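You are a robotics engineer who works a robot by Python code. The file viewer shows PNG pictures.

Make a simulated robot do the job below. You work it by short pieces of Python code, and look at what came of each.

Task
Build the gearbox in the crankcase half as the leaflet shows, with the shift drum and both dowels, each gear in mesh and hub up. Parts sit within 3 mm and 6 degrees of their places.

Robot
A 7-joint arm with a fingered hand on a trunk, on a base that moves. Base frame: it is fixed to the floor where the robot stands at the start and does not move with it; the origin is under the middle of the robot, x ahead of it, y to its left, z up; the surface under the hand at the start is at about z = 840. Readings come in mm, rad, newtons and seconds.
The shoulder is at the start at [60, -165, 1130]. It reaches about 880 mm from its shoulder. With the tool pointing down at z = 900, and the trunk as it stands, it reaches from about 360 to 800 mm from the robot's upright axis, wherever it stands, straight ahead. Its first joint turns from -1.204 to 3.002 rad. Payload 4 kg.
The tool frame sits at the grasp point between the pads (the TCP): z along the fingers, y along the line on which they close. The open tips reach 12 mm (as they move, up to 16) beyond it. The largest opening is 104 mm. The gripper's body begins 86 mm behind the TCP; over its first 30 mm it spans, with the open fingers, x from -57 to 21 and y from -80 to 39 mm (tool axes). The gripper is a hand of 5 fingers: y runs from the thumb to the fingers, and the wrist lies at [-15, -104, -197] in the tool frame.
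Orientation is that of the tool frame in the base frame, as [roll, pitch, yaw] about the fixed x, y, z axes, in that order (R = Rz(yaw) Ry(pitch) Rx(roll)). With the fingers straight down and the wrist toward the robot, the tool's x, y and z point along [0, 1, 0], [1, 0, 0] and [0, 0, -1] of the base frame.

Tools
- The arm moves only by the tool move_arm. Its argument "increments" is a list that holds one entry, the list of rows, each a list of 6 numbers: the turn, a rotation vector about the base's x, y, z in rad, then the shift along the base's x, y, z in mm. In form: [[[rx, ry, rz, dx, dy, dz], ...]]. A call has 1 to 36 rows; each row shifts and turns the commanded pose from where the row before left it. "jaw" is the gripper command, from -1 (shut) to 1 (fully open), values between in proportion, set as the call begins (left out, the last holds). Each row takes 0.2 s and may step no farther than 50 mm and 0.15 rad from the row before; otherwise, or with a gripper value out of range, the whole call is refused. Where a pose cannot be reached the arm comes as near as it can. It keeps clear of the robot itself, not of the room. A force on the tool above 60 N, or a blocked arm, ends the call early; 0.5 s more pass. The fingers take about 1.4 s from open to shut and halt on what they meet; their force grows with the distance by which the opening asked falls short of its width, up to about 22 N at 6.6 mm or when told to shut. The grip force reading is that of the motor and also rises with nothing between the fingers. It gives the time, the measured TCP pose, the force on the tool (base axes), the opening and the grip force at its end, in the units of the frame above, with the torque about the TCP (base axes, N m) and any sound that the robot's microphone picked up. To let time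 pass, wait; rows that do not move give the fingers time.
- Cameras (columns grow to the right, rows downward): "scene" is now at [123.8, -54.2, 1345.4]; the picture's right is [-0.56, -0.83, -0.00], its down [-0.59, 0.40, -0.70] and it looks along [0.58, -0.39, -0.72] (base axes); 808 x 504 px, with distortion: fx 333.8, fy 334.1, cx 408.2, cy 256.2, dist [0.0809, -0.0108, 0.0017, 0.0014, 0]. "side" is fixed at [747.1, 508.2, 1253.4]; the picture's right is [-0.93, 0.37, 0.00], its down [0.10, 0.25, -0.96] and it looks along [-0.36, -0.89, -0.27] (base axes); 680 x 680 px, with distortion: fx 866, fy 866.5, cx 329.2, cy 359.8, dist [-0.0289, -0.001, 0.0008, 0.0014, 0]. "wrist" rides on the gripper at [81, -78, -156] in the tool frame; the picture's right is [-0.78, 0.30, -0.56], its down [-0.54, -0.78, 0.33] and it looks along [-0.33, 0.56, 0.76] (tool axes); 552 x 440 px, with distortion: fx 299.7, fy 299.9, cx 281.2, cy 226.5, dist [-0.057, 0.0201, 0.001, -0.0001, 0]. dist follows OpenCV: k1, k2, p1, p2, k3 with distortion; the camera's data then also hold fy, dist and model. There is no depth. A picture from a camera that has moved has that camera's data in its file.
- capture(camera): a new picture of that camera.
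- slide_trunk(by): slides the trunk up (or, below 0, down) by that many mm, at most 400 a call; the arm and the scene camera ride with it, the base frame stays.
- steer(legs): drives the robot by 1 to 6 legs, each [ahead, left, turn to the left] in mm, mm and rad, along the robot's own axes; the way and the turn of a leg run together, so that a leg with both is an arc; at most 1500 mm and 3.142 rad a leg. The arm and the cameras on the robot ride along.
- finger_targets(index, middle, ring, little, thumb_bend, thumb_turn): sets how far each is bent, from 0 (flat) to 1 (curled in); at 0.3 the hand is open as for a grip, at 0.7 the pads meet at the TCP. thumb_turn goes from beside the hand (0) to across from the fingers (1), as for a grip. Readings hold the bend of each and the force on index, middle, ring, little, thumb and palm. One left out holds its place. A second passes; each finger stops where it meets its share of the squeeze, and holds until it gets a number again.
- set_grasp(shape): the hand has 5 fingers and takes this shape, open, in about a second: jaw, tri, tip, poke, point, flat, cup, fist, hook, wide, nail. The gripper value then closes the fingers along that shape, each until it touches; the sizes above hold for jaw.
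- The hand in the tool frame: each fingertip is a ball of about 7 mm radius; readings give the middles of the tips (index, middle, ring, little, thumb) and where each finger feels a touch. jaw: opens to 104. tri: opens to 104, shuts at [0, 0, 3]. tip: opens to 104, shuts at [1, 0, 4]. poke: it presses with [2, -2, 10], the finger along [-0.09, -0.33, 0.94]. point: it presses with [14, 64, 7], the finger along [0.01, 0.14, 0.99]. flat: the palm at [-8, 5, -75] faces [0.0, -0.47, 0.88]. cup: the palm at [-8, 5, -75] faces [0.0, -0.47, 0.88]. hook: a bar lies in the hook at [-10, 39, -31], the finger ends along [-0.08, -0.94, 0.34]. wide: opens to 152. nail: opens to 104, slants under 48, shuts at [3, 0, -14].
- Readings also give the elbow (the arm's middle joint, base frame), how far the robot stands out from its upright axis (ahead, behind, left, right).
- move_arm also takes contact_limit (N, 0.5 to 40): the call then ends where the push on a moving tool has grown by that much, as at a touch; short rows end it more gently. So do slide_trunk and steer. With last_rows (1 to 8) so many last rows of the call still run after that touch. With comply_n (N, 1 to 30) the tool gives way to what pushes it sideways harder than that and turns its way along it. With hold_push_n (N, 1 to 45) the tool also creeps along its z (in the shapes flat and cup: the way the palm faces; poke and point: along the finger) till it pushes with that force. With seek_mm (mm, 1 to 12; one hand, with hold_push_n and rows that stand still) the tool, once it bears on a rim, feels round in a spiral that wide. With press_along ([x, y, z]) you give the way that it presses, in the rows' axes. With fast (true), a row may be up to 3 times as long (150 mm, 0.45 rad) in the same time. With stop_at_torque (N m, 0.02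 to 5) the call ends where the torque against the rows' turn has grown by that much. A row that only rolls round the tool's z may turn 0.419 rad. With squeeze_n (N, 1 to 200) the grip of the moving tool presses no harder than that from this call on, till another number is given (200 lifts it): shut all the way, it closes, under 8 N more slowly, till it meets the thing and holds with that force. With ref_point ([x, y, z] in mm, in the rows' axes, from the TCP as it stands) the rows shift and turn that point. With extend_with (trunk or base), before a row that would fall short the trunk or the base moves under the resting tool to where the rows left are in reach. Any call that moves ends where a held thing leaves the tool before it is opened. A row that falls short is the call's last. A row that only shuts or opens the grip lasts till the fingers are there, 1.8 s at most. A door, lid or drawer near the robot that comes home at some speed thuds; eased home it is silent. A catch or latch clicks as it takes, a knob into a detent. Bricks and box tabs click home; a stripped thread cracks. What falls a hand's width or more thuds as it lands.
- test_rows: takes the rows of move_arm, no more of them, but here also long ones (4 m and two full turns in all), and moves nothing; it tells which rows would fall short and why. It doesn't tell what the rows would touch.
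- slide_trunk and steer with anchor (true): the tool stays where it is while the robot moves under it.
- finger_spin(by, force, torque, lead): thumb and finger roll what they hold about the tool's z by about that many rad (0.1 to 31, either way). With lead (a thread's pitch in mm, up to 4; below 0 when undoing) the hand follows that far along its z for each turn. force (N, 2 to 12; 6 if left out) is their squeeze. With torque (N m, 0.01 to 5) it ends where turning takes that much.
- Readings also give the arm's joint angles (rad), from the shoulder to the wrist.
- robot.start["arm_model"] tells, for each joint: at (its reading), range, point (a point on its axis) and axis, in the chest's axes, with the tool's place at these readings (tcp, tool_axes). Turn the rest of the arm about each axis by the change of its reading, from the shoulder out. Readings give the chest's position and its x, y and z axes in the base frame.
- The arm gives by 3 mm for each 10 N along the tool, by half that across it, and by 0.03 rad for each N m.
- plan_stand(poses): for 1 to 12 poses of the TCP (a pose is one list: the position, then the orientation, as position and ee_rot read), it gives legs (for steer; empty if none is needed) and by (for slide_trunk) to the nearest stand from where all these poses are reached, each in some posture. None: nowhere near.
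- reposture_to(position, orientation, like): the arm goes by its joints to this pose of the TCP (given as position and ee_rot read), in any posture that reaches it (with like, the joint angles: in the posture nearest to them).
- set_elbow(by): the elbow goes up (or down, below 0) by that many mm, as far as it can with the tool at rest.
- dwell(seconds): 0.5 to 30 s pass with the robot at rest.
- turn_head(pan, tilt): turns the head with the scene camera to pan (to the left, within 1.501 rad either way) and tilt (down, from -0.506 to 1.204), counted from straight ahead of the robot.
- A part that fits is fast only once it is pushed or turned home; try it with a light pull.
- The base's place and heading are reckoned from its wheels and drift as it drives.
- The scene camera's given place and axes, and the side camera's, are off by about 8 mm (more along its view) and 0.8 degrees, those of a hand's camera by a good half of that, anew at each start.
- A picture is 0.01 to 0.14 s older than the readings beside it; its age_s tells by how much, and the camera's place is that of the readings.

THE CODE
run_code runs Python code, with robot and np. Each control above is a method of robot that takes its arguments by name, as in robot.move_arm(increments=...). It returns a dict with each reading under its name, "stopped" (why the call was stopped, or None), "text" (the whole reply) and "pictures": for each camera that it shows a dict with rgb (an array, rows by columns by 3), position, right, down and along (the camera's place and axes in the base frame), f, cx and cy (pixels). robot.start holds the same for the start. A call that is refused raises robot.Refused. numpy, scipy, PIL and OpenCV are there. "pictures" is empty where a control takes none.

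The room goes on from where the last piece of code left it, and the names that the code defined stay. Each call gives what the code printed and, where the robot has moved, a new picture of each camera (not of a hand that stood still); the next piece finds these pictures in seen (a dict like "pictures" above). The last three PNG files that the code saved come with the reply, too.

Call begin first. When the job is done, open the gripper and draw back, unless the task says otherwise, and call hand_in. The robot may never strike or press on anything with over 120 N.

Request:
begin()

```text
The code runs in /workdir/runs/start0.
time: 0.0
position: [374.8, -362.7, 1156.3]
ee_rot: [3.14, -0.001, 1.571]
ft_force: [0.1, 0.3, 0.6]
ft_torque: [-0.02, -0.03, -0.02]
grip_width: 103.7
gripper_force: 0.0
shape: jaw
bend: [0.3, 0.3, 0.3, 0.3, 0.3, 0.97]
finger forces: [0.0, 0.0, 0.0, 0.1, 0.1, 0.1]
fingertips: [[5.7, 57.3, 2.8], [-10.7, 59.6, 4.0], [-27.8, 59.5, 0.0], [-42.7, 57.5, -19.0], [-0.7, -58.9, 1.8]]
joint angles: [0.661, 2.101, -0.206, 2.07, 1.979, -1.178, 0.354]
elbow: [-27.8, -461.4, 1276.3]
trunk travel left (down, up): [-625.0, 285.0]
robot x, y, heading: [1.1, 0.1, -0.0]
stands out: [451.0, 240.0, 240.0, 541.0]
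chest position: [-0.4, -4.3, 1129.8]
chest axes: [[1.0, 0.0, -0.0005], [0.0, 1.0, 0.0037], [0.0005, -0.0037, 1.0]]
head pan, tilt: [-0.592, 0.796]
at 0 s; pictures: scene, wrist, side
```

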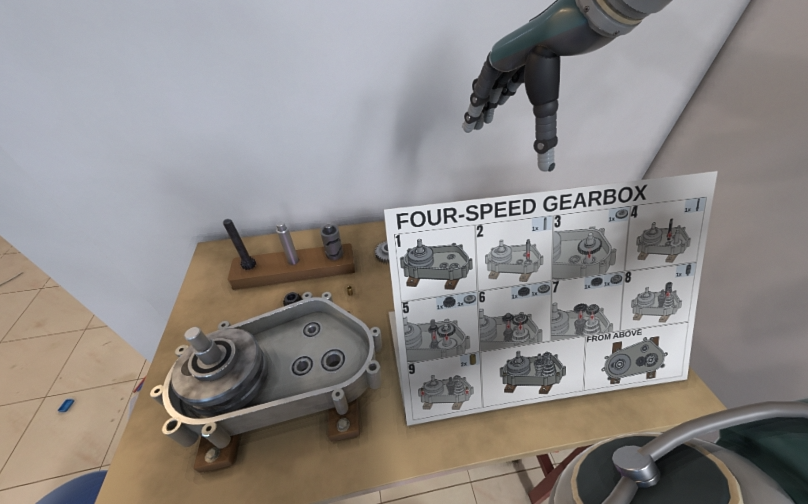

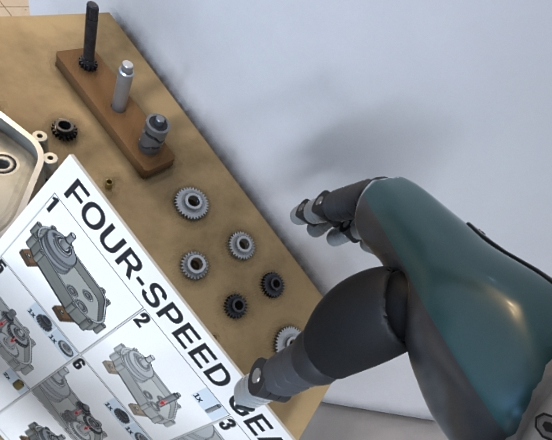

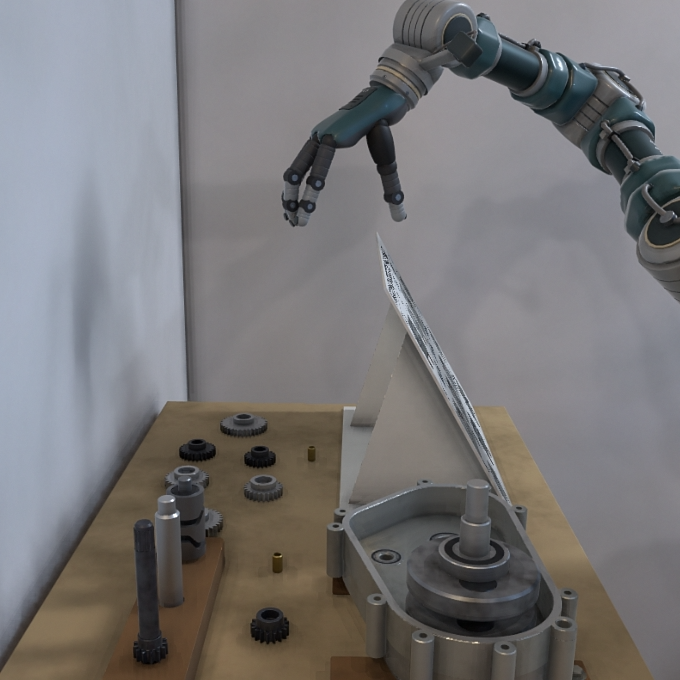

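```python
import cv2, time, os
from PIL import Image
print(robot.start.keys())
for k,v in robot.start.items():
    if k not in ('pictures','text'): print(k, v)
for c,p in robot.start['pictures'].items():
    print(c,{k:(v if k!='rgb' else v.shape) for k,v in p.items()})
def crop(p,x0,y0,x1,y1,s,name):
    im=p['rgb'] if isinstance(p,dict) else p
    c=cv2.resize(im[y0:y1,x0:x1],None,fx=s,fy=s,interpolation=cv2.INTER_CUBIC)
    Image.fromarray(c).save(name)
crop(robot.start['pictures']['scene'],380,160,730,430,4,'a.png')
print(os.listdir('.'))
```

```text
dict_keys(['stopped', 'text', 'time', 'position', 'ee_rot', 'ft_force', 'ft_torque', 'grip_width', 'gripper_force', 'shape', 'bend', 'finger forces', 'fingertips', 'joint angles', 'elbow', 'trunk travel left (down, up)', 'robot x, y, heading', 'stands out', 'chest position', 'chest axes', 'head pan, tilt', 'pictures', 'arm_model'])
stopped None
time 0.0
position [374.8, -362.7, 1156.3]
ee_rot [3.14, -0.001, 1.571]
ft_force [0.1, 0.3, 0.6]
ft_torque [-0.02, -0.03, -0.02]
grip_width 103.7
gripper_force 0.0
shape jaw
bend [0.3, 0.3, 0.3, 0.3, 0.3, 0.97]
finger forces [0.0, 0.0, 0.0, 0.1, 0.1, 0.1]
fingertips [[5.7, 57.3, 2.8], [-10.7, 59.6, 4.0], [-27.8, 59.5, 0.0], [-42.7, 57.5, -19.0], [-0.7, -58.9, 1.8]]
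joint angles [0.661, 2.101, -0.206, 2.07, 1.979, -1.178, 0.354]
elbow [-27.8, -461.4, 1276.3]
trunk travel left (down, up) [-625.0, 285.0]
robot x, y, heading [1.1, 0.1, -0.0]
stands out [451.0, 240.0, 240.0, 541.0]
chest position [-0.4, -4.3, 1129.8]
chest axes [[1.0, 0.0, -0.0005], [0.0, 1.0, 0.0037], [0.0005, -0.0037, 1.0]]
head pan, tilt [-0.592, 0.796]
arm_model {'at': [0.66131, 2.1019, -0.2056, 2.06979, 1.97833, -1.17775, 0.355], 'range': [[-1.15192, 2.96706], [-0.40143, 2.56563], [-2.56563, 2.56563], [0.03491, 2.51327], [-2.86234, 2.86234], [-2.00713, 2.00713], [-3.00197, 3.00197]], 'point': [[59.4, -90.8, 0.3], [59.4, -160.8, 0.5], [27.7, -248.6, 41.6], [-28.8, -455.5, 146.7], [68.6, -438.5, 180.1], [269.2, -368.3, 226.7], [302.3, -368.6, 182.8]], 'axis': [[0.0, -1.0, 0.0037], [-0.7889, -0.0023, -0.6146], [-0.3113, -0.8607, 0.4028], [-0.3577, 0.4988, 0.7895], [0.922, 0.3227, 0.2139], [0.2777, -0.9362, 0.2153], [0.6023, -0.0049, -0.7983]], 'slides': [False, False, False, False, False, False, False], 'tcp': [373.7, -354.5, 29.4], 'tool_axes': [[-0.0002, 1.0, -0.0063], [1.0, 0.0002, 0.0006], [0.0006, -0.0063, -1.0]]}
scene {'position': array([ 123.8,  -54.2, 1345.4]), 'right': array([-0.5582, -0.8297, -0.0028]), 'down': array([-0.5937,  0.4017, -0.6973]), 'along': array([ 0.5797, -0.3876, -0.7168]), 'f': 333.8, 'cx': 408.2, 'cy': 256.2, 'fy': 334.1, 'dist': array([ 0.0809, -0.0108,  0.0017,  0.0014,  0.    ]), 'model': 'radial', 'age_s': 0.037, 'rgb': (504, 808, 3)}
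wrist {'position': array([ 297. , -281.7, 1312.7]), 'right': array([ 0.2972, -0.777 ,  0.555 ]), 'down': array([-0.7762, -0.5351, -0.3335]), 'along': array([ 0.5561, -0.3316, -0.7621]), 'f': 299.7, 'cx': 281.2, 'cy': 226.5, 'fy': 299.9, 'dist': array([-0.057 ,  0.0201,  0.001 , -0.0001,  0.    ]), 'model': 'radial', 'age_s': 0.036, 'rgb': (440, 552, 3)}
side {'position': array([ 747.1,  508.2, 1253.4]), 'right': array([-0.9278,  0.3731,  0.    ]), 'down': array([ 0.1004,  0.2496, -0.9631]), 'along': array([-0.3594, -0.8936, -0.269 ]), 'f': 866.0, 'cx': 329.2, 'cy': 359.8, 'fy': 866.5, 'dist': array([-0.0289, -0.001 ,  0.0008,  0.0014,  0.    ]), 'model': 'radial', 'age_s': 0.033, 'rgb': (680, 680, 3)}
['now.json', '.link', '.new', 'a.png', '.mark', '.shown', 'printed.txt', 'pics']
at 0 s; pictures: a.png
```

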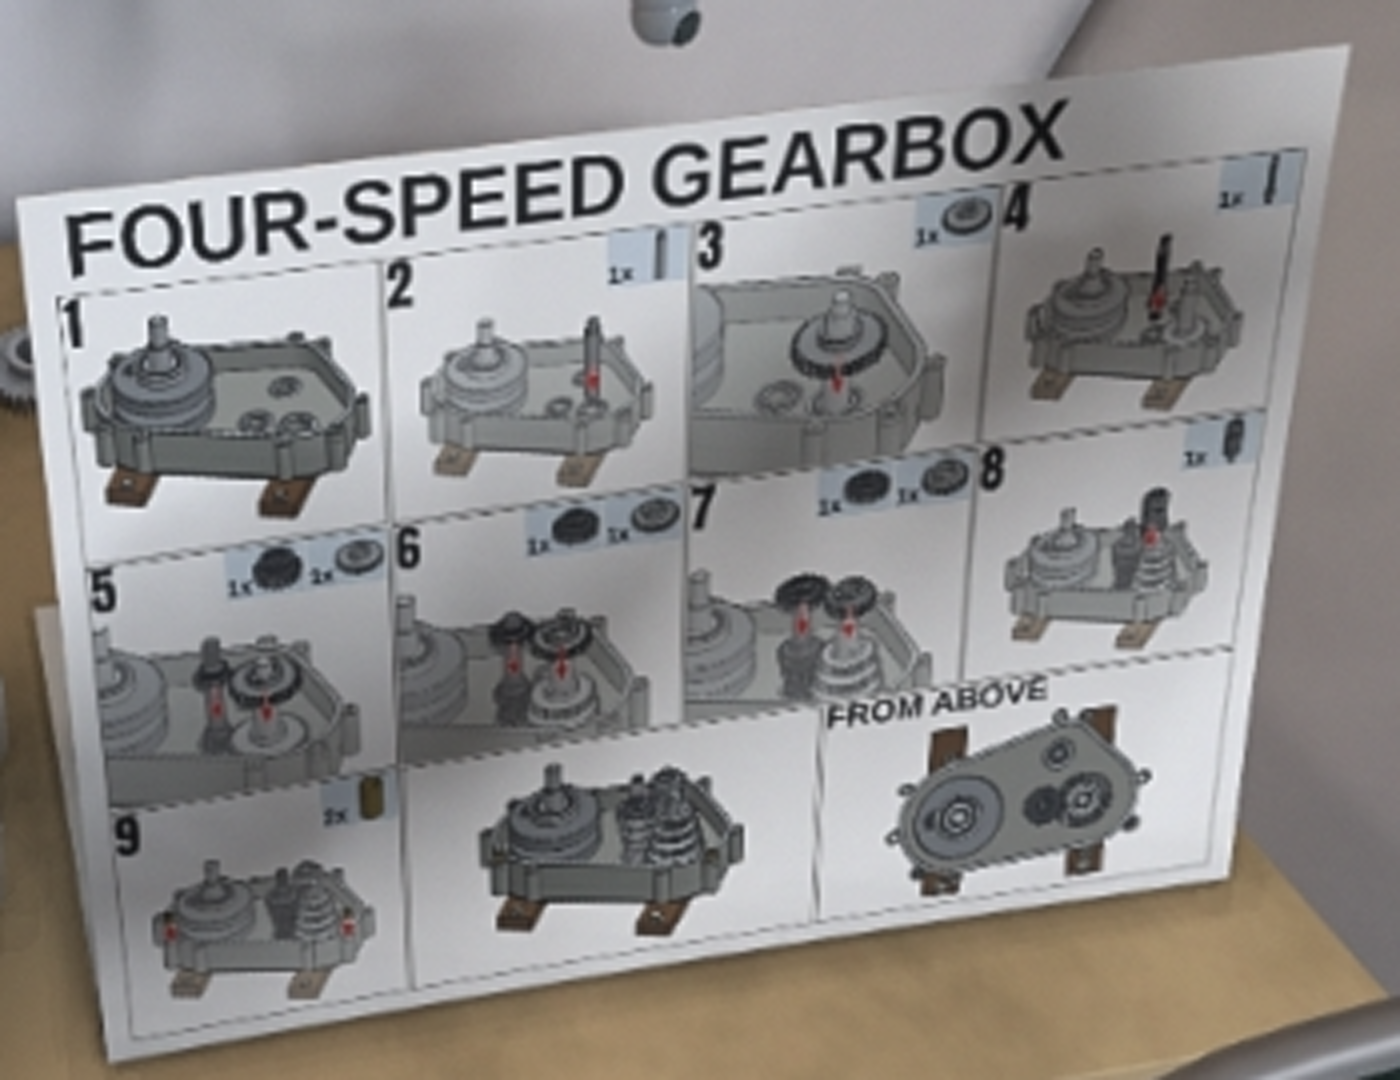

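```python
from scipy.spatial.transform import Rotation as Rot
np.set_printoptions(precision=2,suppress=True,linewidth=160)
def Kmat(p): return np.array([[p['f'],0,p['cx']],[0,p.get('fy',p['f']),p['cy']],[0,0,1.]])
def Rcam(p): return np.array([p['right'],p['down'],p['along']],float).T
def ray(p,u,v):
    x=cv2.undistortPointsIter(np.array([[[u,v]]],float),Kmat(p),np.array(p['dist'],float),None,None,(3,50,1e-9))[0,0]
    d=Rcam(p)@np.array([x[0],x[1],1.]); return np.array(p['position'],float),d/np.linalg.norm(d)
def onz(p,u,v,z):
    o,d=ray(p,u,v); return o+d*(z-o[2])/d[2]
def proj(p,X):
    X=np.atleast_2d(np.array(X,float)); Xc=(X-p['position'])@Rcam(p)
    x=Xc[:,0]/Xc[:,2]; y=Xc[:,1]/Xc[:,2]; k1,k2,p1,p2,k3=p['dist']; r2=x*x+y*y
    f=1+k1*r2+k2*r2**2+k3*r2**3
    xd=x*f+2*p1*x*y+p2*(r2+2*x*x); yd=y*f+p1*(r2+2*y*y)+2*p2*x*y
    return np.stack([p['f']*xd+p['cx'],p.get('fy',p['f'])*yd+p['cy']],1)
def tri(obs):
    A=np.zeros((3,3));b=np.zeros(3);rs=[]
    for p,u,v in obs:
        o,d=ray(p,u,v);M=np.eye(3)-np.outer(d,d);A+=M;b+=M@o;rs.append((o,M))
    X=np.linalg.solve(A,b); return X,[float(np.linalg.norm(M@(X-o))) for o,M in rs]
S0=robot.start['pictures']; sc,wr,sd=S0['scene'],S0['wrist'],S0['side']
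print('black shaft top',tri([(sc,228,222),(wr,92,3),(sd,144,523)]))
print('silver shaft top',tri([(sc,281,227),(wr,127,65),(sd,166,499)]))
print('drum top',tri([(sc,330,226),(wr,159,118),(sd,185,482)]))
print('small gear',tri([(sc,292,297),(wr,64,126),(sd,269,614)]))
print('dowel1',tri([(sc,350,288),(wr,108,182),(sd,278,555)]))
print('crank top',tri([(sc,192,332),(sd,478,484)]))
print('leaflet TL',tri([(sc,385,209),(wr,72,155)]))
for n,w,s in [('gA',(192,201),(205,512)),('gB',(242,243),(187,470)),('gC',(194,262),(263,480)),('gD',(273,283),(197,442)),('gE',(236,303),(260,450)),('gF',(289,340),(244,417)),('dow2',(215,336),(311,449))]:
    print(n,tri([(wr,*w),(sd,*s)]))
for n,u in [('lfBL',(407,425)),('lfBR',(688,380)),('tabFL',(197,243)),('tab near',(400,484)),('tab R',(724,405))]:
    print(n,onz(sc,*u,840))
for n,u in [('b1',(311,329)),('b2',(301,365)),('b3',(333,360))]: print(n,onz(sc,*u,865))
crop(sc,150,200,400,480,4,'a.png'); crop(sd,110,390,610,680,2.5,'b.png'); crop(wr,30,0,330,380,3,'c.png')
```

```text
black shaft top (array([662.44, -51.46, 978.96]), [5.580835871716507, 4.705819780886463, 2.104346033203192])
silver shaft top (array([ 631.17, -125.26,  957.88]), [8.073037248471051, 4.651159376201321, 4.405257147371178])
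drum top (array([ 601.26, -199.91,  940.61]), [3.6568948735756774, 3.188314980929869, 1.3608933978878777])
small gear (array([556.2 , -92.15, 856.64]), [6.338868354305775, 2.8182477054421837, 4.704630024020468])
dowel1 (array([ 516.55, -188.07,  855.22]), [5.65552624782168, 2.4188086248616605, 4.05009867049363])
crank top (array([ 440.17,   30.65, 1005.99]), [3.252538246803641, 3.252538246803817])
leaflet TL (array([ 404.67, -209.7 , 1097.04]), [0.9717374568559864, 0.9717374568561284])
gA (array([ 561.94, -307.03,  860.04]), [3.351741575697413, 3.3517415756973277])
gB (array([ 550.91, -420.45,  858.56]), [1.278552093149007, 1.2785520931491627])
gC (array([ 476.49, -361.8 ,  857.69]), [1.6590921819406848, 1.6590921819407753])
gD (array([ 517.29, -506.35,  857.11]), [2.560766039383286, 2.5607660393831946])
gE (array([ 451.19, -454.34,  856.51]), [1.336984906393287, 1.3369849063935126])
gF (array([ 437.2 , -570.57,  859.84]), [1.4716928209183766, 1.4716928209182798])
dow2 (array([ 389.48, -443.26,  853.63]), [0.4121833137026294, 0.4121833137026137])
lfBL [ 261.03 -142.63  840.  ]
lfBR [  87.41 -528.91  840.  ]
tabFL [819.6   25.22 840.  ]
tab near [210.93 -98.54 840.  ]
tab R [  44.24 -531.96  840.  ]
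b1 [463.63 -88.44 865.  ]
b2 [413.43 -52.43 865.  ]
b3 [393.38 -95.24 865.  ]
at 0 s; pictures: a.png, b.png, c.png
```

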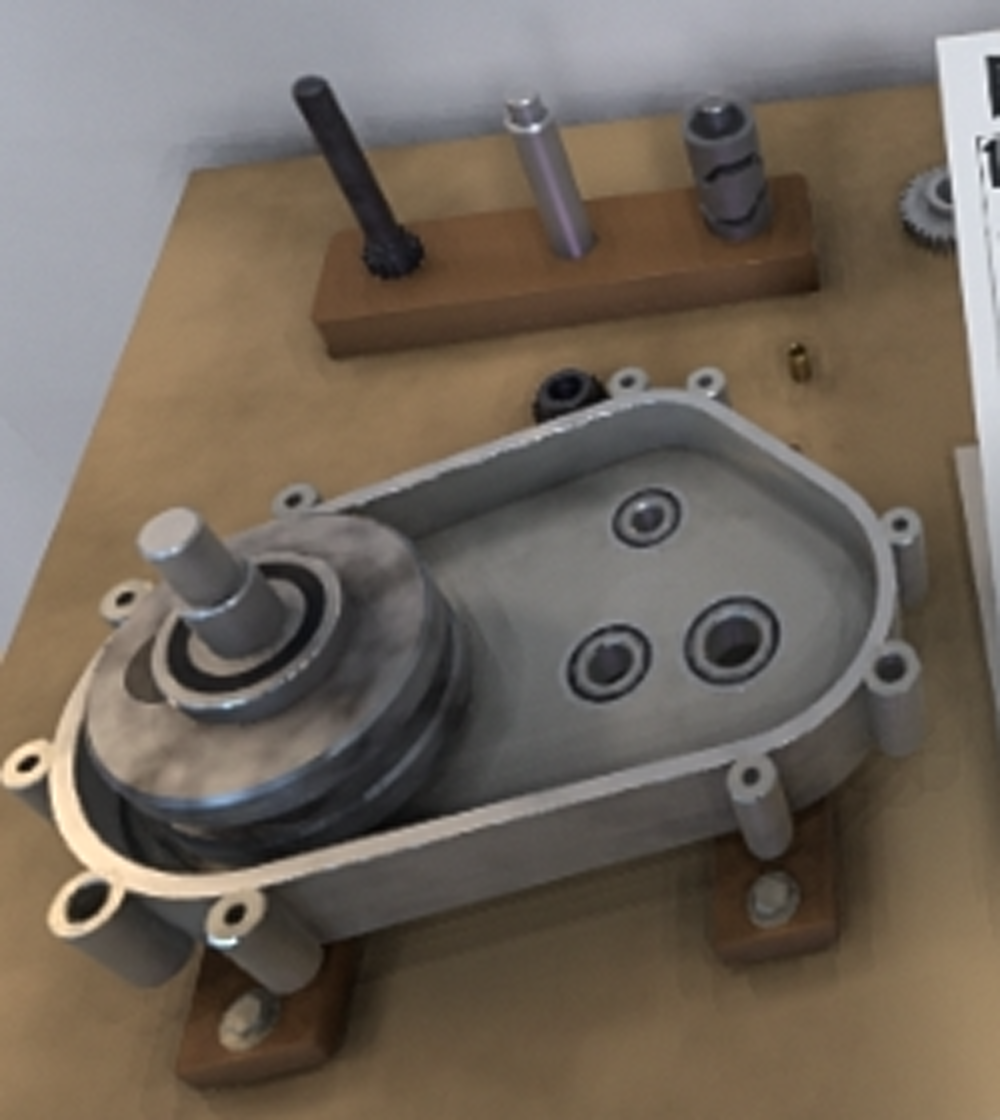

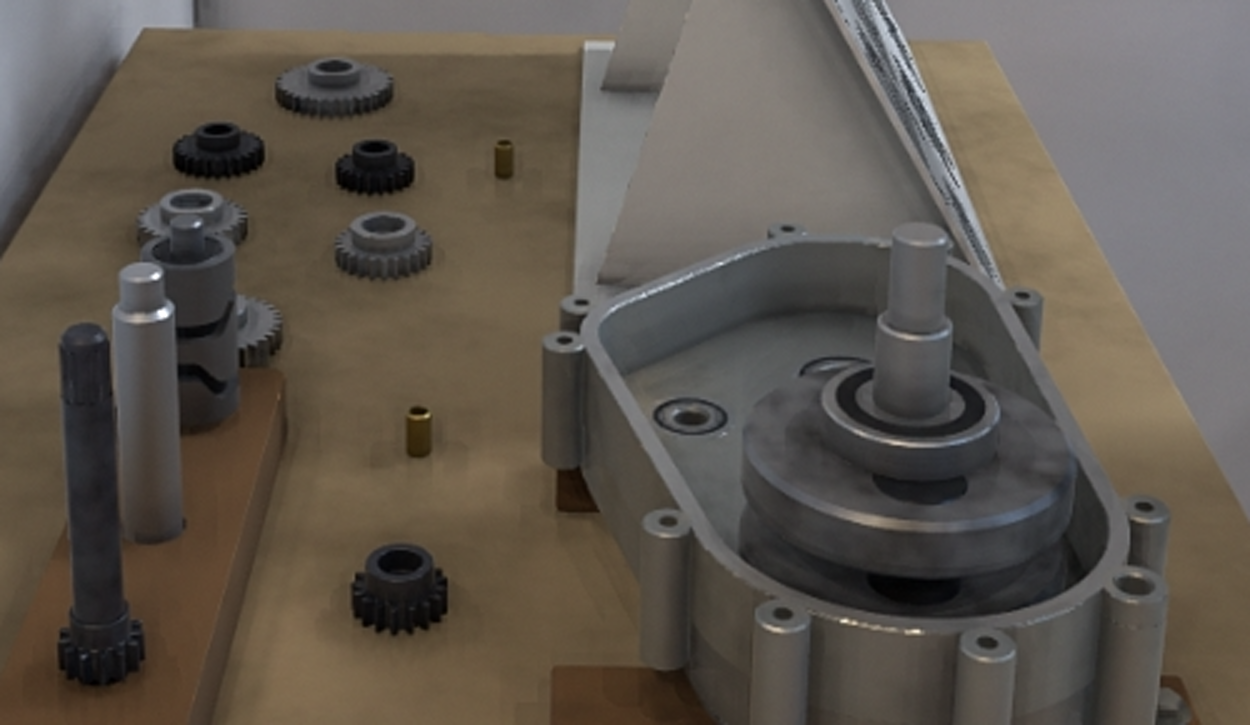

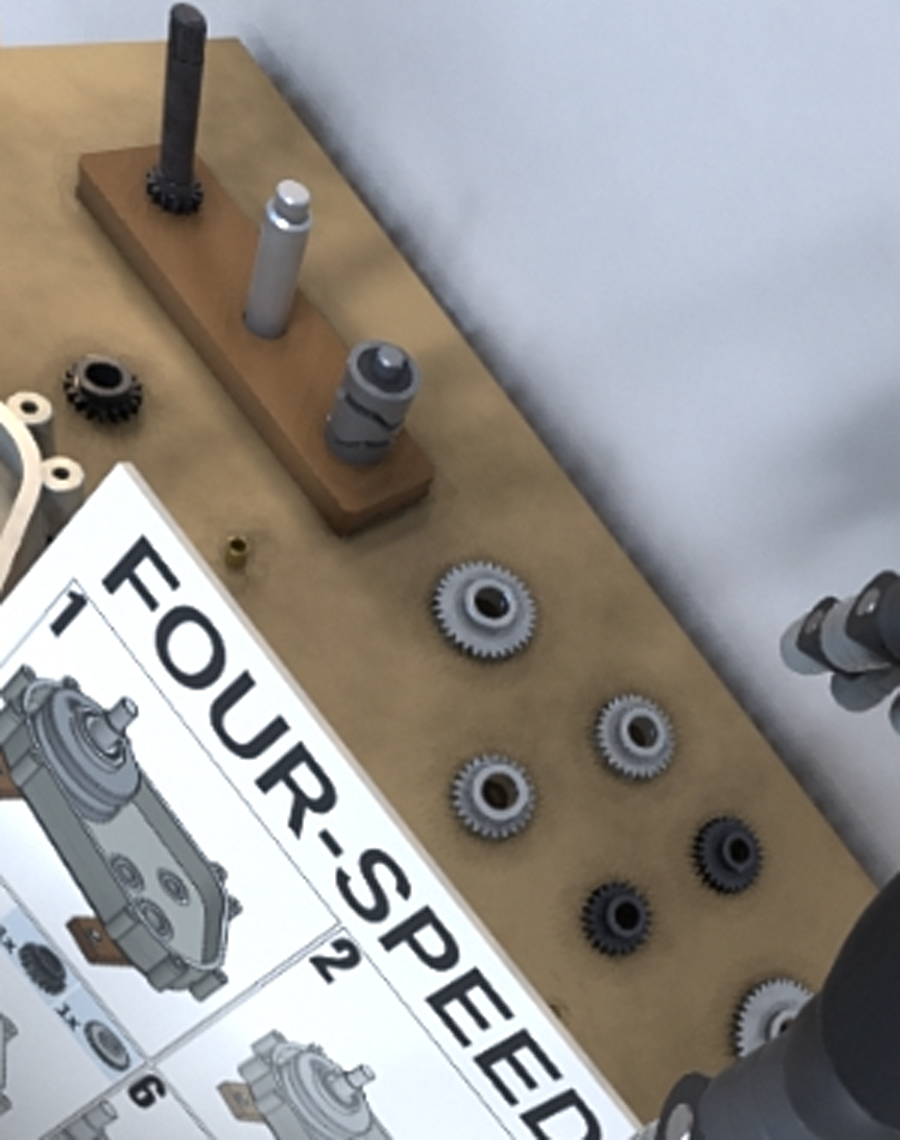

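```python
def save(im,name):
    Image.fromarray(im['rgb'] if isinstance(im,dict) else im).save(name)
def cap(c):
    r=robot.capture(camera=c); p=r['pictures'][c]; p=dict(p); p['st']={k:v for k,v in r.items() if k not in('pictures','text')}; return p
ims=[]
for pan,tilt in [(1.2,0.8),(0.3,1.2),(-1.45,0.7),(-0.4,1.2)]:
    r=robot.turn_head(pan=pan,tilt=tilt); p=cap('scene'); ims.append(p)
print(p['st'])
look=ims
save(np.vstack([np.hstack([ims[0]['rgb'],ims[1]['rgb']]),np.hstack([ims[2]['rgb'],ims[3]['rgb']])]),'a.png')
```

```text
{'stopped': None, 'taken': ''}
at 8 s; pictures: scene, wrist, side, a.png
```

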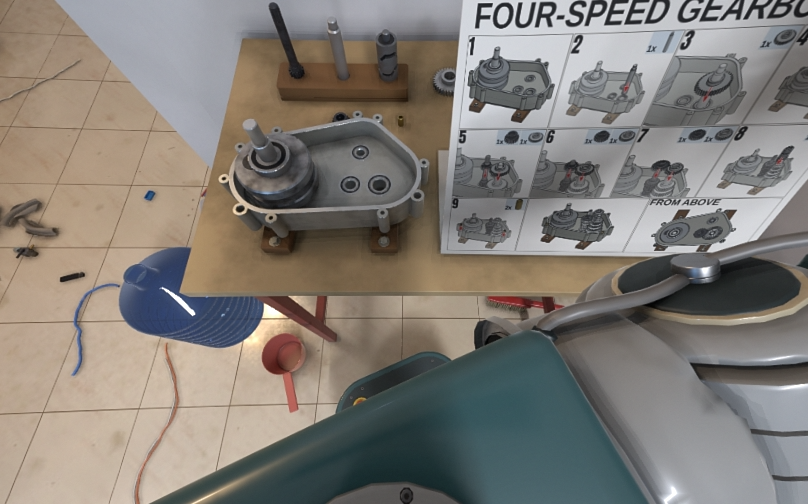

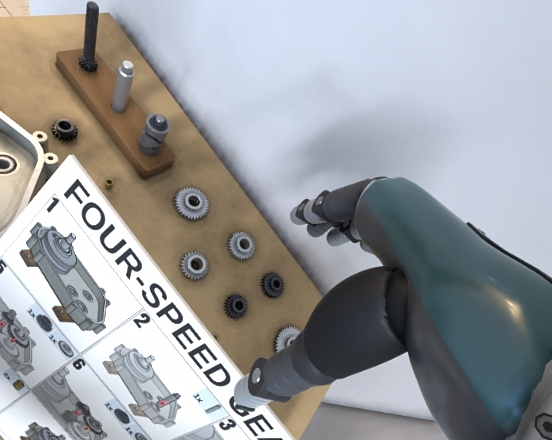

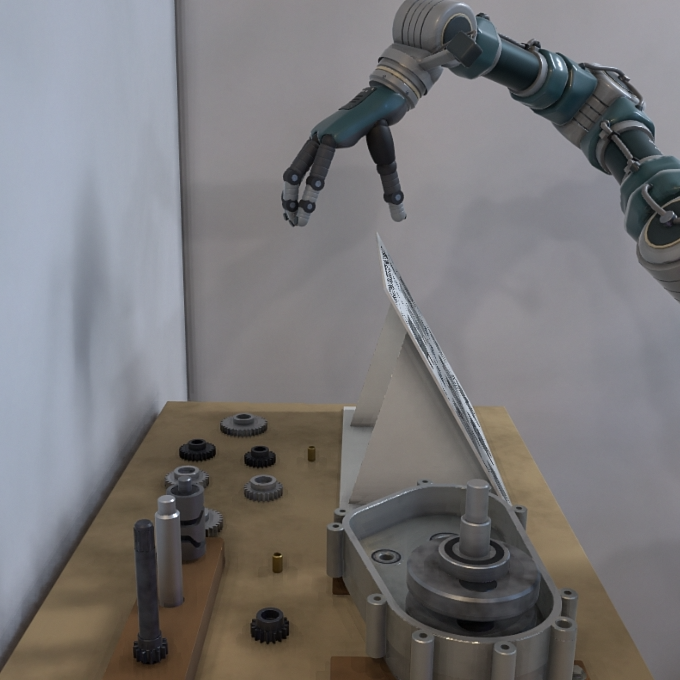

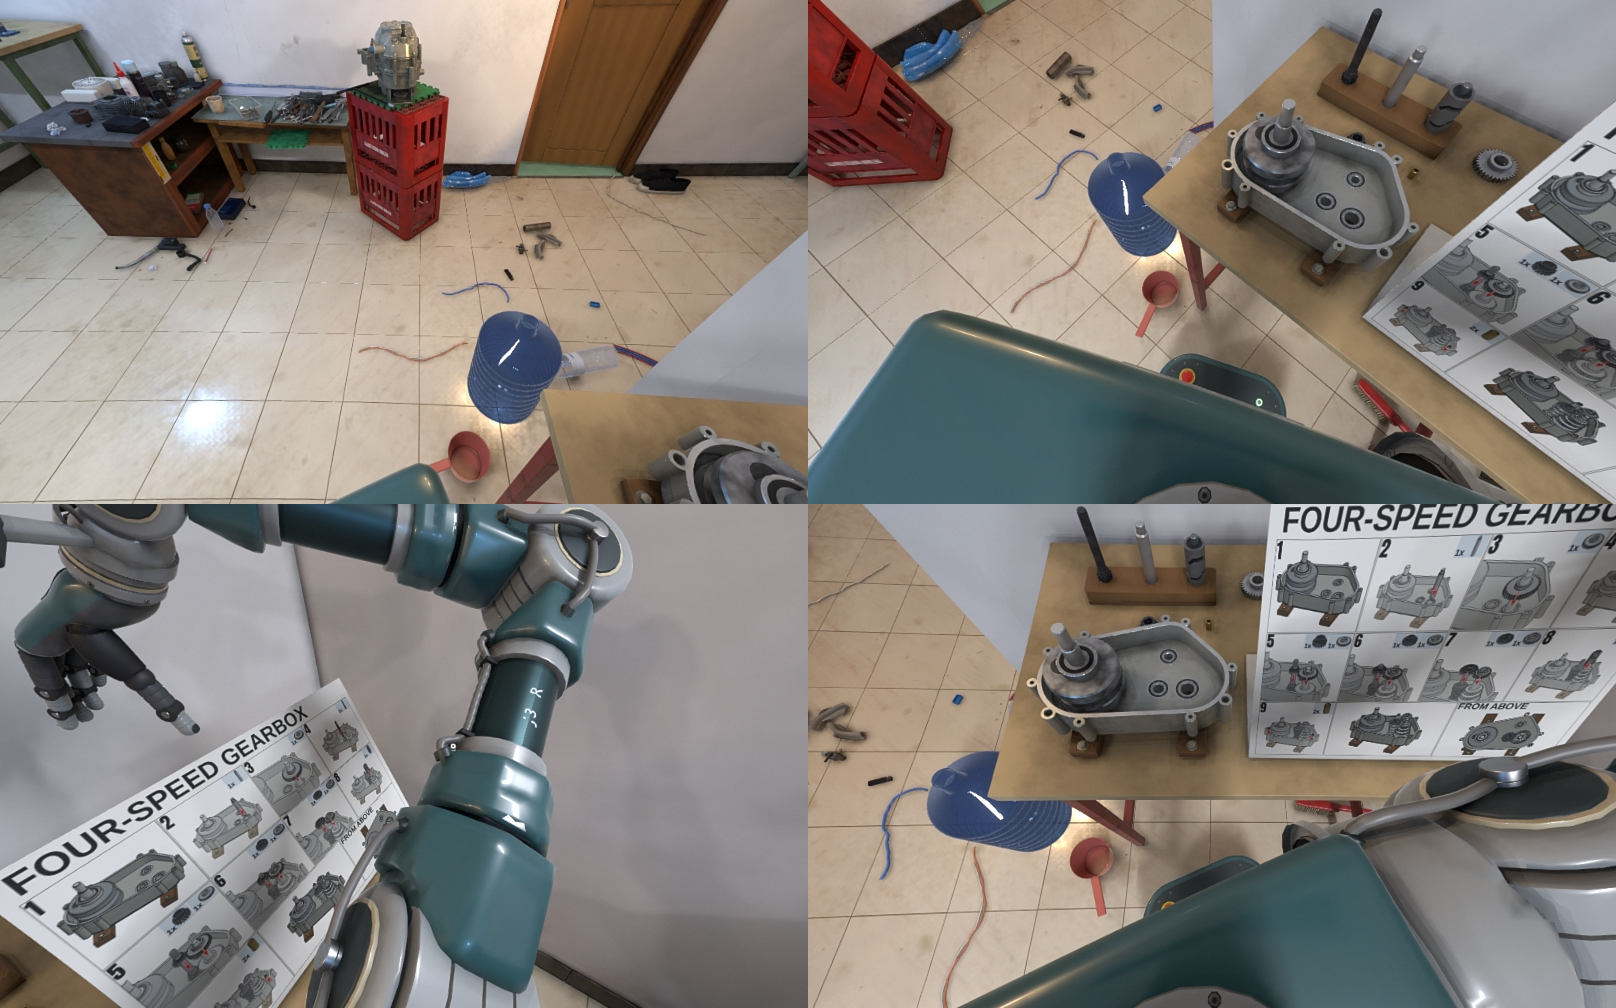

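```python
AM=robot.start['arm_model']; q0=np.array(AM['at']); QP=np.array(AM['point']); QA=np.array(AM['axis']); QA=QA/np.linalg.norm(QA,axis=1)[:,None]
QR=np.array(AM['range']); T0=np.array(AM['tcp']); RT0=np.array(AM['tool_axes']).T
def rv(v): return Rot.from_rotvec(v).as_matrix()
def fk(q):
    R=np.eye(3);t=np.zeros(3);pts=[];axs=[]
    for i in range(7):
        pts.append(R@QP[i]+t); axs.append(R@QA[i])
        Ri=rv(QA[i]*(q[i]-q0[i])); ti=QP[i]-Ri@QP[i]
        t=R@ti+t; R=R@Ri
    return R@T0+t,R@RT0,np.array(pts),np.array(axs)
def eul(e): return Rot.from_euler('xyz',e).as_matrix()
def toe(R): return Rot.from_matrix(R).as_euler('xyz')
st=robot.start
C=np.array(st['chest position']);CA=np.array(st['chest axes']).T
p,R,pts,axs=fk(st['joint angles']); print(C+CA@p, toe(CA@R)); print(C+pts@CA.T)
print(np.linalg.norm(pts[3]-pts[1]),np.linalg.norm(pts[5]-pts[3]))
r=robot.dwell(seconds=0.5); print(r['text'])
r=robot.test_rows(increments=[[[0,0,0,0,0,100]]]); print(r)
import inspect
print([a for a in dir(robot) if not a.startswith('_')])
p=look[3]
for n,u in [('tabFL',(241,39)),('tabNL',(181,295)),('tabN',(560,291)),('lfBL',(441,252)),('lfBR',(750,251))]: print(n,onz(p,*u,840))
for n,u in [('scoop',(284,358)),('scoop handle',(294,410)),('jug',(200,335)),('leg',(335,340)),('brush',(490,305)),('leg2',(550,315))]: print(n,onz(p,*u,0))
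```

```text
[ 373.28 -358.67 1157.24] [-3.14  0.    1.57]
[[  59.    -95.1  1129.73]
 [  59.   -165.1  1129.68]
 [  27.38 -253.1  1170.41]
 [ -28.92 -460.5  1274.64]
 [  68.52 -443.59 1307.99]
 [ 269.14 -373.49 1354.65]
 [ 302.16 -373.55 1310.7 ]]
340.59032603144374 320.6366185704268
time: 8.2
position: [375.0, -362.7, 1156.3]
ee_rot: [-3.141, -0.001, 1.571]
ft_force: [0.5, 0.4, 0.2]
mean force: [-0.13, 0.3, 0.04]
ft_torque: [-0.01, 0.03, -0.02]
grip_width: 103.7
gripper_force: 0.1
shape: jaw
bend: [0.3, 0.3, 0.3, 0.3, 0.3, 0.97]
finger forces: [0.0, 0.0, 0.0, 0.0, 0.1, 0.0]
fingertips: [[5.7, 57.3, 2.8], [-10.7, 59.6, 4.0], [-27.8, 59.5, 0.0], [-42.7, 57.5, -19.0], [-0.7, -58.9, 1.8]]
joint angles: [0.66, 2.101, -0.204, 2.068, 1.979, -1.178, 0.356]
elbow: [-27.8, -461.4, 1276.3]
trunk travel left (down, up): [-625.0, 285.0]
robot x, y, heading: [1.1, 0.1, -0.0]
stands out: [451.0, 240.0, 240.0, 541.0]
chest position: [-0.4, -4.3, 1129.8]
chest axes: [[1.0, 0.0, -0.0005], [0.0, 1.0, 0.0037], [0.0005, -0.0037, 1.0]]
head pan, tilt: [-0.401, 1.199]
{'stopped': None, 'text': 'every row is in reach\nfingertips at the last pose, as now bent (base frame): [[433.0, -356.0, 1254.0], [434.0, -373.0, 1253.0], [434.0, -390.0, 1257.0], [432.0, -405.0, 1276.0], [316.0, -362.0, 1255.0]]', 'every row is in reach': '', 'fingertips at the last pose, as now bent (base frame)': [[433.0, -356.0, 1254.0], [434.0, -373.0, 1253.0], [434.0, -390.0, 1257.0], [432.0, -405.0, 1276.0], [316.0, -362.0, 1255.0]], 'pictures': {}}
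['Refused', 'start']
tabFL [819.56  23.59 840.  ]
tabNL [348.71 221.47 840.  ]
tabN [ 141.39 -279.14  840.  ]
lfBL [ 262.97 -147.8   840.  ]
lfBR [  92.67 -553.07  840.  ]
scoop [385.1  361.07   0.  ]
scoop handle [202.01 372.26   0.  ]
jug [592.91 624.02   0.  ]
leg [371.34 168.03   0.  ]
brush [ 259.75 -441.33    0.  ]
leg2 [ 137.01 -635.14    0.  ]
at 8 s; pictures: scene, wrist, side
```

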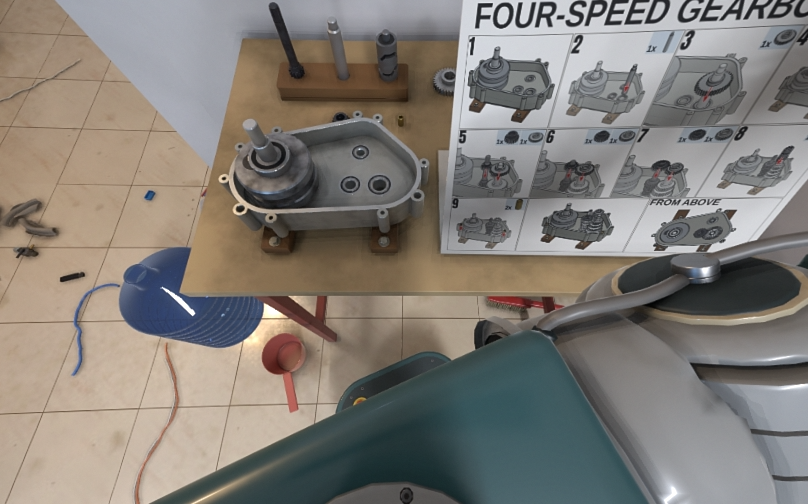

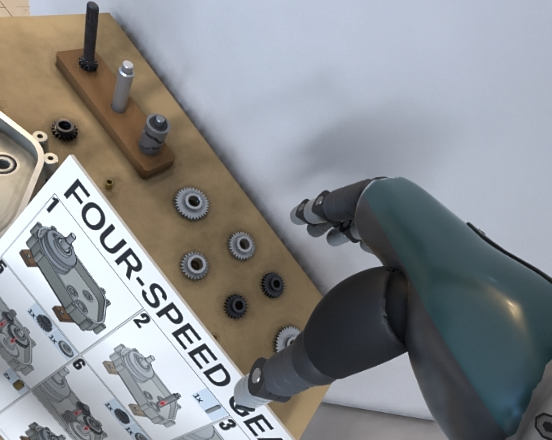

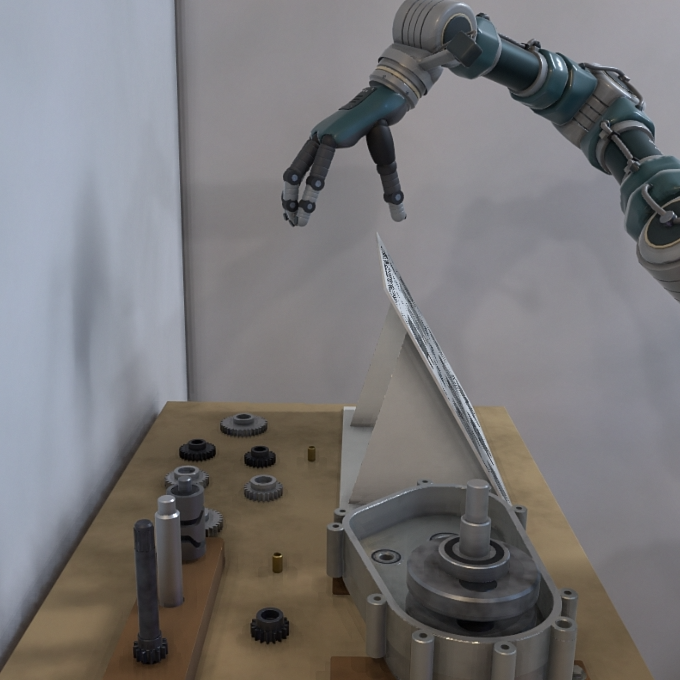

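```python
TH=np.radians(-22.5); U=np.array([np.cos(TH),np.sin(TH),0]); V=np.array([-np.sin(TH),np.cos(TH),0]); Z=np.array([0,0,1.])
TB=np.array([U,V,Z])   # base->table
def W(u,v,z): return u*U+v*V+z*Z
def T(p): return np.asarray(p)@TB.T
def Rt(psi,tx=0,ty=0):
    # psi (deg): heading of tool y measured from table u toward v ; tx,ty (deg): extra turn about tool x, y
    a=TH+np.radians(psi); y=np.array([np.cos(a),np.sin(a),0]); z=-Z; x=np.cross(y,z)
    return np.array([x,y,z]).T@rv([0,np.radians(ty),0])@rv([np.radians(tx),0,0])
LOG=[]; cur=None
def upd(r):
    global cur
    if 'position' in r:
        cur={k:v for k,v in r.items() if k!='pictures'}; LOG.append(cur)
    return r
def P(): return np.array(cur['position'],float)
def RR(): return eul(cur['ee_rot'])
def brief(r=None):
    r=r or cur
    print('t',r['time'],'uvz',T(r['position']),'F',T(r['ft_force']),'Tq',T(r['ft_torque']),'w',r['grip_width'],'ff',r['finger forces'],'elb',T(r['elbow']).round(),'stop',r['stopped'])
upd(robot.dwell(seconds=0.5))
def ik(p,R,chest,qs,wq=None,it=100):
    q=np.array(qs,float); pt=np.array(p)-chest-np.array([1.6,-4,-1])
    for k in range(it):
        pp,Rr,pts,axs=fk(q)
        e=np.r_[(pt-pp),200*Rot.from_matrix(R@Rr.T).as_rotvec()]
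        if np.linalg.norm(e)<0.05: break
        J=np.array([np.r_[np.cross(axs[i],pp-pts[i]),200*axs[i]] for i in range(7)]).T
        dq=J.T@np.linalg.solve(J@J.T+25*np.eye(6),e)
        m=np.abs(dq).max(); dq*=min(1,0.3/m)
        q=np.clip(q+dq,QR[:,0]+0.03,QR[:,1]-0.03)
    return q,np.linalg.norm(e)
# obstacles as point clouds in table frame
def grid(a,b,c,n,m): return np.array([a+(b-a)*i/(n-1)+(c-a)*j/(m-1) for i in range(n) for j in range(m)])
A=np.array
LEAF=np.vstack([grid(A([297,-35,840.]),A([456,-35,1100.]),A([297,-480,840.]),25,40),grid(A([297,-35,848.]),A([495,-35,848.]),A([297,-480,848.]),15,40),
               grid(A([495,-35,848.]),A([440,-35,1060.]),A([495,-480,848.]),18,40)])
def segd(a,b,Pn):
    d=b-a; t=np.clip((Pn-a)@d/(d@d+1e-9),0,1); return np.linalg.norm(Pn-a-t[:,None]*d,axis=1).min()
def caps(q,chest):
    pp,Rr,pts,axs=fk(q); o=chest+np.array([1.6,-4,-1]); pts=pts+o; pp=pp+o
    h=lambda v: pp+Rr@np.array(v,float)
    return [('upper',pts[1],pts[3],58),('fore',pts[3],pts[5],52),('wrist',pts[5],h([-15,-50,-125]),50),('cam',h([81,-78,-156]),h([60,-90,-175]),28),('palm',h([-17,-35,-110]),h([-17,20,-70]),42)]
def clear(q,chest):
    out={}
    for n,a,b,r in caps(q,chest):
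        a=T(a);b=T(b)
        out[n]=(round(segd(a,b,LEAF)-r),round(750-max(a[0],b[0])-r))
    return out
def postures(p,R,chest,n=40,seed=0):
    rg=np.random.default_rng(seed); out=[]
    for k in range(n):
        qs=np.array(cur['joint angles'])+rg.normal(size=7)*0.7
        q,e=ik(p,R,chest,np.clip(qs,QR[:,0],QR[:,1]))
        if e<0.1: out.append(q)
    return out
r=upd(robot.slide_trunk(by=170)); print(r['text'])
chest=np.array(cur['chest position'])
for name,p,psi in [('gF',W(621,-361,850),-70),('dow2',W(528,-262,850),-120),('gD',W(670,-272,850),-45),('case',W(400,70,890),0),('case',W(400,70,890),-45),('case',W(400,70,890),45),('rack',W(632,204,960),0)]:
    qs=postures(p,Rt(psi),chest,25)
    qs.sort(key=lambda q:-min(min(v) for v in clear(q,chest).values()))
    print(name,psi,len(qs))
    for q in qs[:2]: print('  ',q,T(fk(q)[2][3]+chest).round(),clear(q,chest))
```

```text
time: 11.2
position: [374.3, -364.6, 1325.8]
ee_rot: [3.14, -0.001, 1.571]
ft_force: [0.3, -1.0, 1.2]
ft_torque: [0.04, -0.03, 0.02]
grip_width: 103.7
gripper_force: 0.0
shape: jaw
bend: [0.3, 0.3, 0.3, 0.3, 0.3, 0.97]
finger forces: [0.0, 0.0, 0.0, 0.0, 0.1, 0.0]
fingertips: [[5.7, 57.3, 2.8], [-10.7, 59.6, 4.0], [-27.8, 59.5, 0.0], [-42.7, 57.5, -19.0], [-0.7, -58.9, 1.8]]
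joint angles: [0.661, 2.101, -0.204, 2.07, 1.979, -1.178, 0.356]
elbow: [-30.5, -458.8, 1443.5]
trunk travel left (down, up): [-795.0, 115.0]
robot x, y, heading: [1.1, 0.1, -0.0]
stands out: [451.0, 240.0, 240.0, 542.0]
chest position: [1.8, -4.5, 1298.9]
chest axes: [[1.0, 0.0, -0.0005], [0.0, 1.0, 0.0038], [0.0005, -0.0038, 1.0]]
head pan, tilt: [-0.401, 1.199]
gF -70 18
   [ 1.63  1.13 -2.54  1.4   1.04 -0.98  2.29] [ 379. -350. 1293.] {'upper': (148, 310), 'fore': (7, 127), 'wrist': (74, 110), 'cam': (163, 52), 'palm': (81, 96)}
   [ 1.63  1.13 -2.54  1.4   1.04 -0.98  2.29] [ 379. -350. 1293.] {'upper': (148, 310), 'fore': (7, 127), 'wrist': (74, 110), 'cam': (163, 52), 'palm': (81, 96)}
dow2 -120 9
   [ 1.62  0.96 -2.5   1.49 -1.55  1.32 -0.13] [ 414. -302. 1294.] {'upper': (139, 275), 'fore': (15, 131), 'wrist': (26, 133), 'cam': (142, 85), 'palm': (-15, 177)}
   [ 1.13  1.11 -1.75  1.49  1.28 -1.63  2.97] [ 372. -346. 1226.] {'upper': (91, 317), 'fore': (-15, 131), 'wrist': (26, 133), 'cam': (142, 85), 'palm': (-15, 177)}
gD -45 18
   [ 1.56  1.04 -2.42  1.39  0.87 -0.87  2.1 ] [ 400. -323. 1284.] {'upper': (133, 289), 'fore': (18, 112), 'wrist': (88, 76), 'cam': (165, 50), 'palm': (120, 36)}
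   [ 1.55  1.04 -2.4   1.39  0.87 -0.88  2.08] [ 398. -325. 1282.] {'upper': (131, 291), 'fore': (17, 112), 'wrist': (88, 76), 'cam': (165, 50), 'palm': (120, 36)}
case 0 13
   [ 0.29  0.58 -0.97  2.22 -0.07 -1.76  1.39] [ 273. -255. 1023.] {'upper': (55, 416), 'fore': (61, 402), 'wrist': (51, 350), 'cam': (168, 400), 'palm': (46, 288)}
   [ 0.28  0.58 -0.97  2.22 -0.08 -1.76  1.39] [ 272. -255. 1022.] {'upper': (55, 417), 'fore': (61, 402), 'wrist': (51, 350), 'cam': (168, 400), 'palm': (46, 288)}
case -45 11
   [-0.   -0.09 -0.5   2.   -0.8  -1.98  1.32] [120. -86. 962.] {'upper': (150, 569), 'fore': (120, 382), 'wrist': (87, 346), 'cam': (188, 320), 'palm': (42, 306)}
   [-0.   -0.09 -0.5   2.   -0.8  -1.98  1.32] [120. -86. 962.] {'upper': (150, 569), 'fore': (120, 382), 'wrist': (87, 346), 'cam': (188, 320), 'palm': (42, 306)}
case 45 16
   [ 0.65  0.97 -1.34  2.24  0.29 -1.07  1.03] [ 344. -328. 1137.] {'upper': (54, 345), 'fore': (44, 351), 'wrist': (14, 325), 'cam': (118, 428), 'palm': (27, 282)}
   [ 0.83  0.98 -1.55  2.24  0.28 -1.04  1.15] [ 365. -322. 1162.] {'upper': (49, 324), 'fore': (44, 330), 'wrist': (14, 325), 'cam': (118, 428), 'palm': (27, 282)}
rack 0 13
   [ 1.81  0.15 -2.46  1.37  1.22 -0.85  1.9 ] [ 441.  -38. 1365.] {'upper': (203, 248), 'fore': (144, 170), 'wrist': (192, 118), 'cam': (285, 168), 'palm': (223, 56)}
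   [ 1.28  0.39 -1.54  1.37  0.67 -1.35  1.51] [ 447. -115. 1207.] {'upper': (48, 242), 'fore': (41, 170), 'wrist': (192, 118), 'cam': (285, 168), 'palm': (223, 56)}
at 11 s; pictures: scene, wrist, side
```

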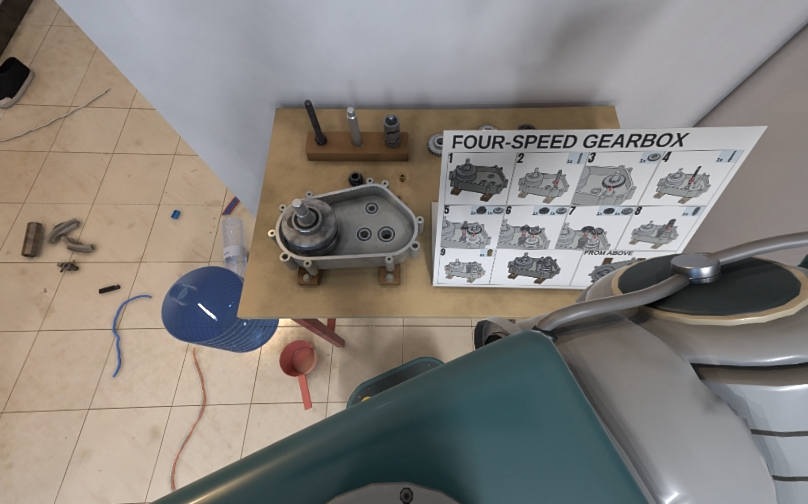

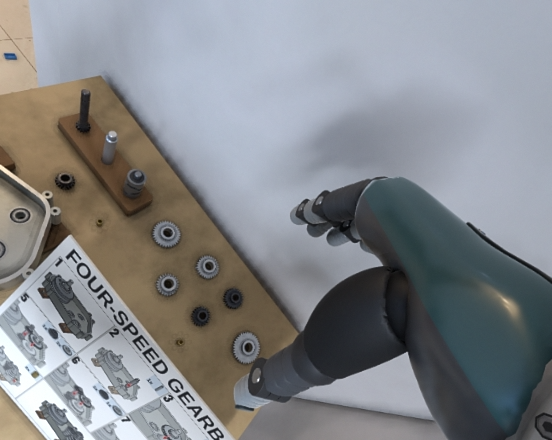

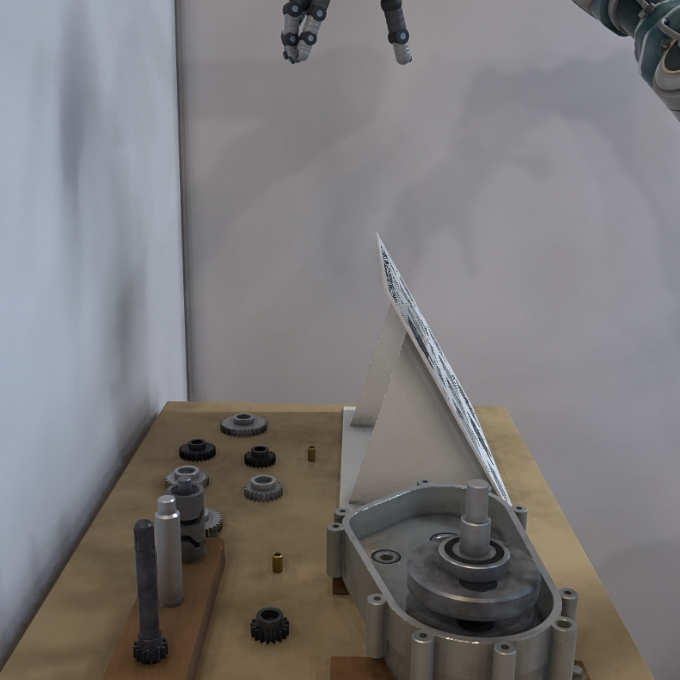

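```python
CMD={'p':P(),'R':RR()}
def sync(): CMD['p']=P(); CMD['R']=RR()
def rows_to(p,R,step=30,astep=0.1,p0=None,R0=None):
    p0=CMD['p'] if p0 is None else p0; R0=CMD['R'] if R0 is None else R0
    d=np.array(p,float)-p0; w=Rot.from_matrix(R@R0.T).as_rotvec()
    n=int(max(1,np.ceil(np.linalg.norm(d)/step-1e-6),np.ceil(np.linalg.norm(w)/astep-1e-6)))
    return [list(map(float,np.r_[w/n,d/n])) for i in range(n)]
LASTP={}
def mv(rows,**kw):
    r=robot.move_arm(increments=[rows],**kw); upd(r); LASTP.clear(); LASTP.update(r['pictures'])
    if r['stopped']: print('STOPPED:',r['stopped']); sync()
    else:
        for row in rows:
            CMD['p']=CMD['p']+np.array(row[3:]); CMD['R']=rv(row[:3])@CMD['R']
    return r
def go(p,R=None,step=30,astep=0.1,tail=0,**kw):
    R=CMD['R'] if R is None else R
    rows=rows_to(p,R,step,astep)+[[0.]*6]*tail
    while rows:
        r=mv(rows[:36],**kw); rows=rows[36:]
        if r['stopped']: break
    return r
def err(): return T(P()-CMD['p']), np.degrees(T(Rot.from_matrix(RR()@CMD['R'].T).as_rotvec()))
def stat():
    brief(); print('  q',np.array(cur['joint angles']),'err',*err(),'chest',cur['chest position'],clear(np.array(cur['joint angles']),np.array(cur['chest position'])))
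p=seen['scene']
print('TL',T(tri([(p,444,130),(sc,385,209),(wr,72,155),(seen['wrist'],68,235)])[0]))
print('TR',tri([(p,767,126),(sc,717,171),(sd,378,232)]),T(tri([(p,767,126),(sc,717,171),(sd,378,232)])[0]))
V0=dict(seen)
r=go(W(480,50,1300),Rt(0)); stat(); print(r['pictures'].keys())
r=go(W(480,80,1150),Rt(0)); stat()
```

```text
TL [ 451.89  -39.53 1098.56]
TR (array([ 229.47, -595.99, 1099.33]), [0.938659739888649, 1.057095927911335, 0.2290567757873502]) [ 440.08 -462.81 1099.33]
t 14.1 uvz [ 482.06   52.36 1301.  ] F [ 0.71 -0.68 -1.1 ] Tq [-0.01 -0.01 -0.01] w 103.7 ff [0.0, 0.0, 0.0, 0.0, 0.0, 0.1] elb [ 296. -266. 1557.] stop None
  q [-0.36  2.5   0.81  2.09  1.76 -1.27  1.54] err [2.06 2.36 1.  ] [-0.23  0.38  0.11] chest [2.6, -3.8, 1300.6] {'upper': (330, 392), 'fore': (363, 319), 'wrist': (287, 267), 'cam': (372, 317), 'palm': (244, 205)}
dict_keys([])
t 15.8 uvz [ 479.25   82.91 1151.7 ] F [ 0.35 -0.07 -0.5 ] Tq [-0.01 -0.05 -0.01] w 103.7 ff [0.1, 0.0, 0.0, 0.1, 0.1, 0.0] elb [ 390. -219. 1484.] stop None
  q [-0.83  2.51  0.92  2.23  1.31 -1.29  1.95] err [-0.75  2.91  1.7 ] [-0.11  0.38  0.11] chest [2.9, -4.0, 1300.6] {'upper': (294, 296), 'fore': (230, 302), 'wrist': (157, 269), 'cam': (265, 319), 'palm': (123, 207)}
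at 16 s; pictures: scene, wrist, side
```

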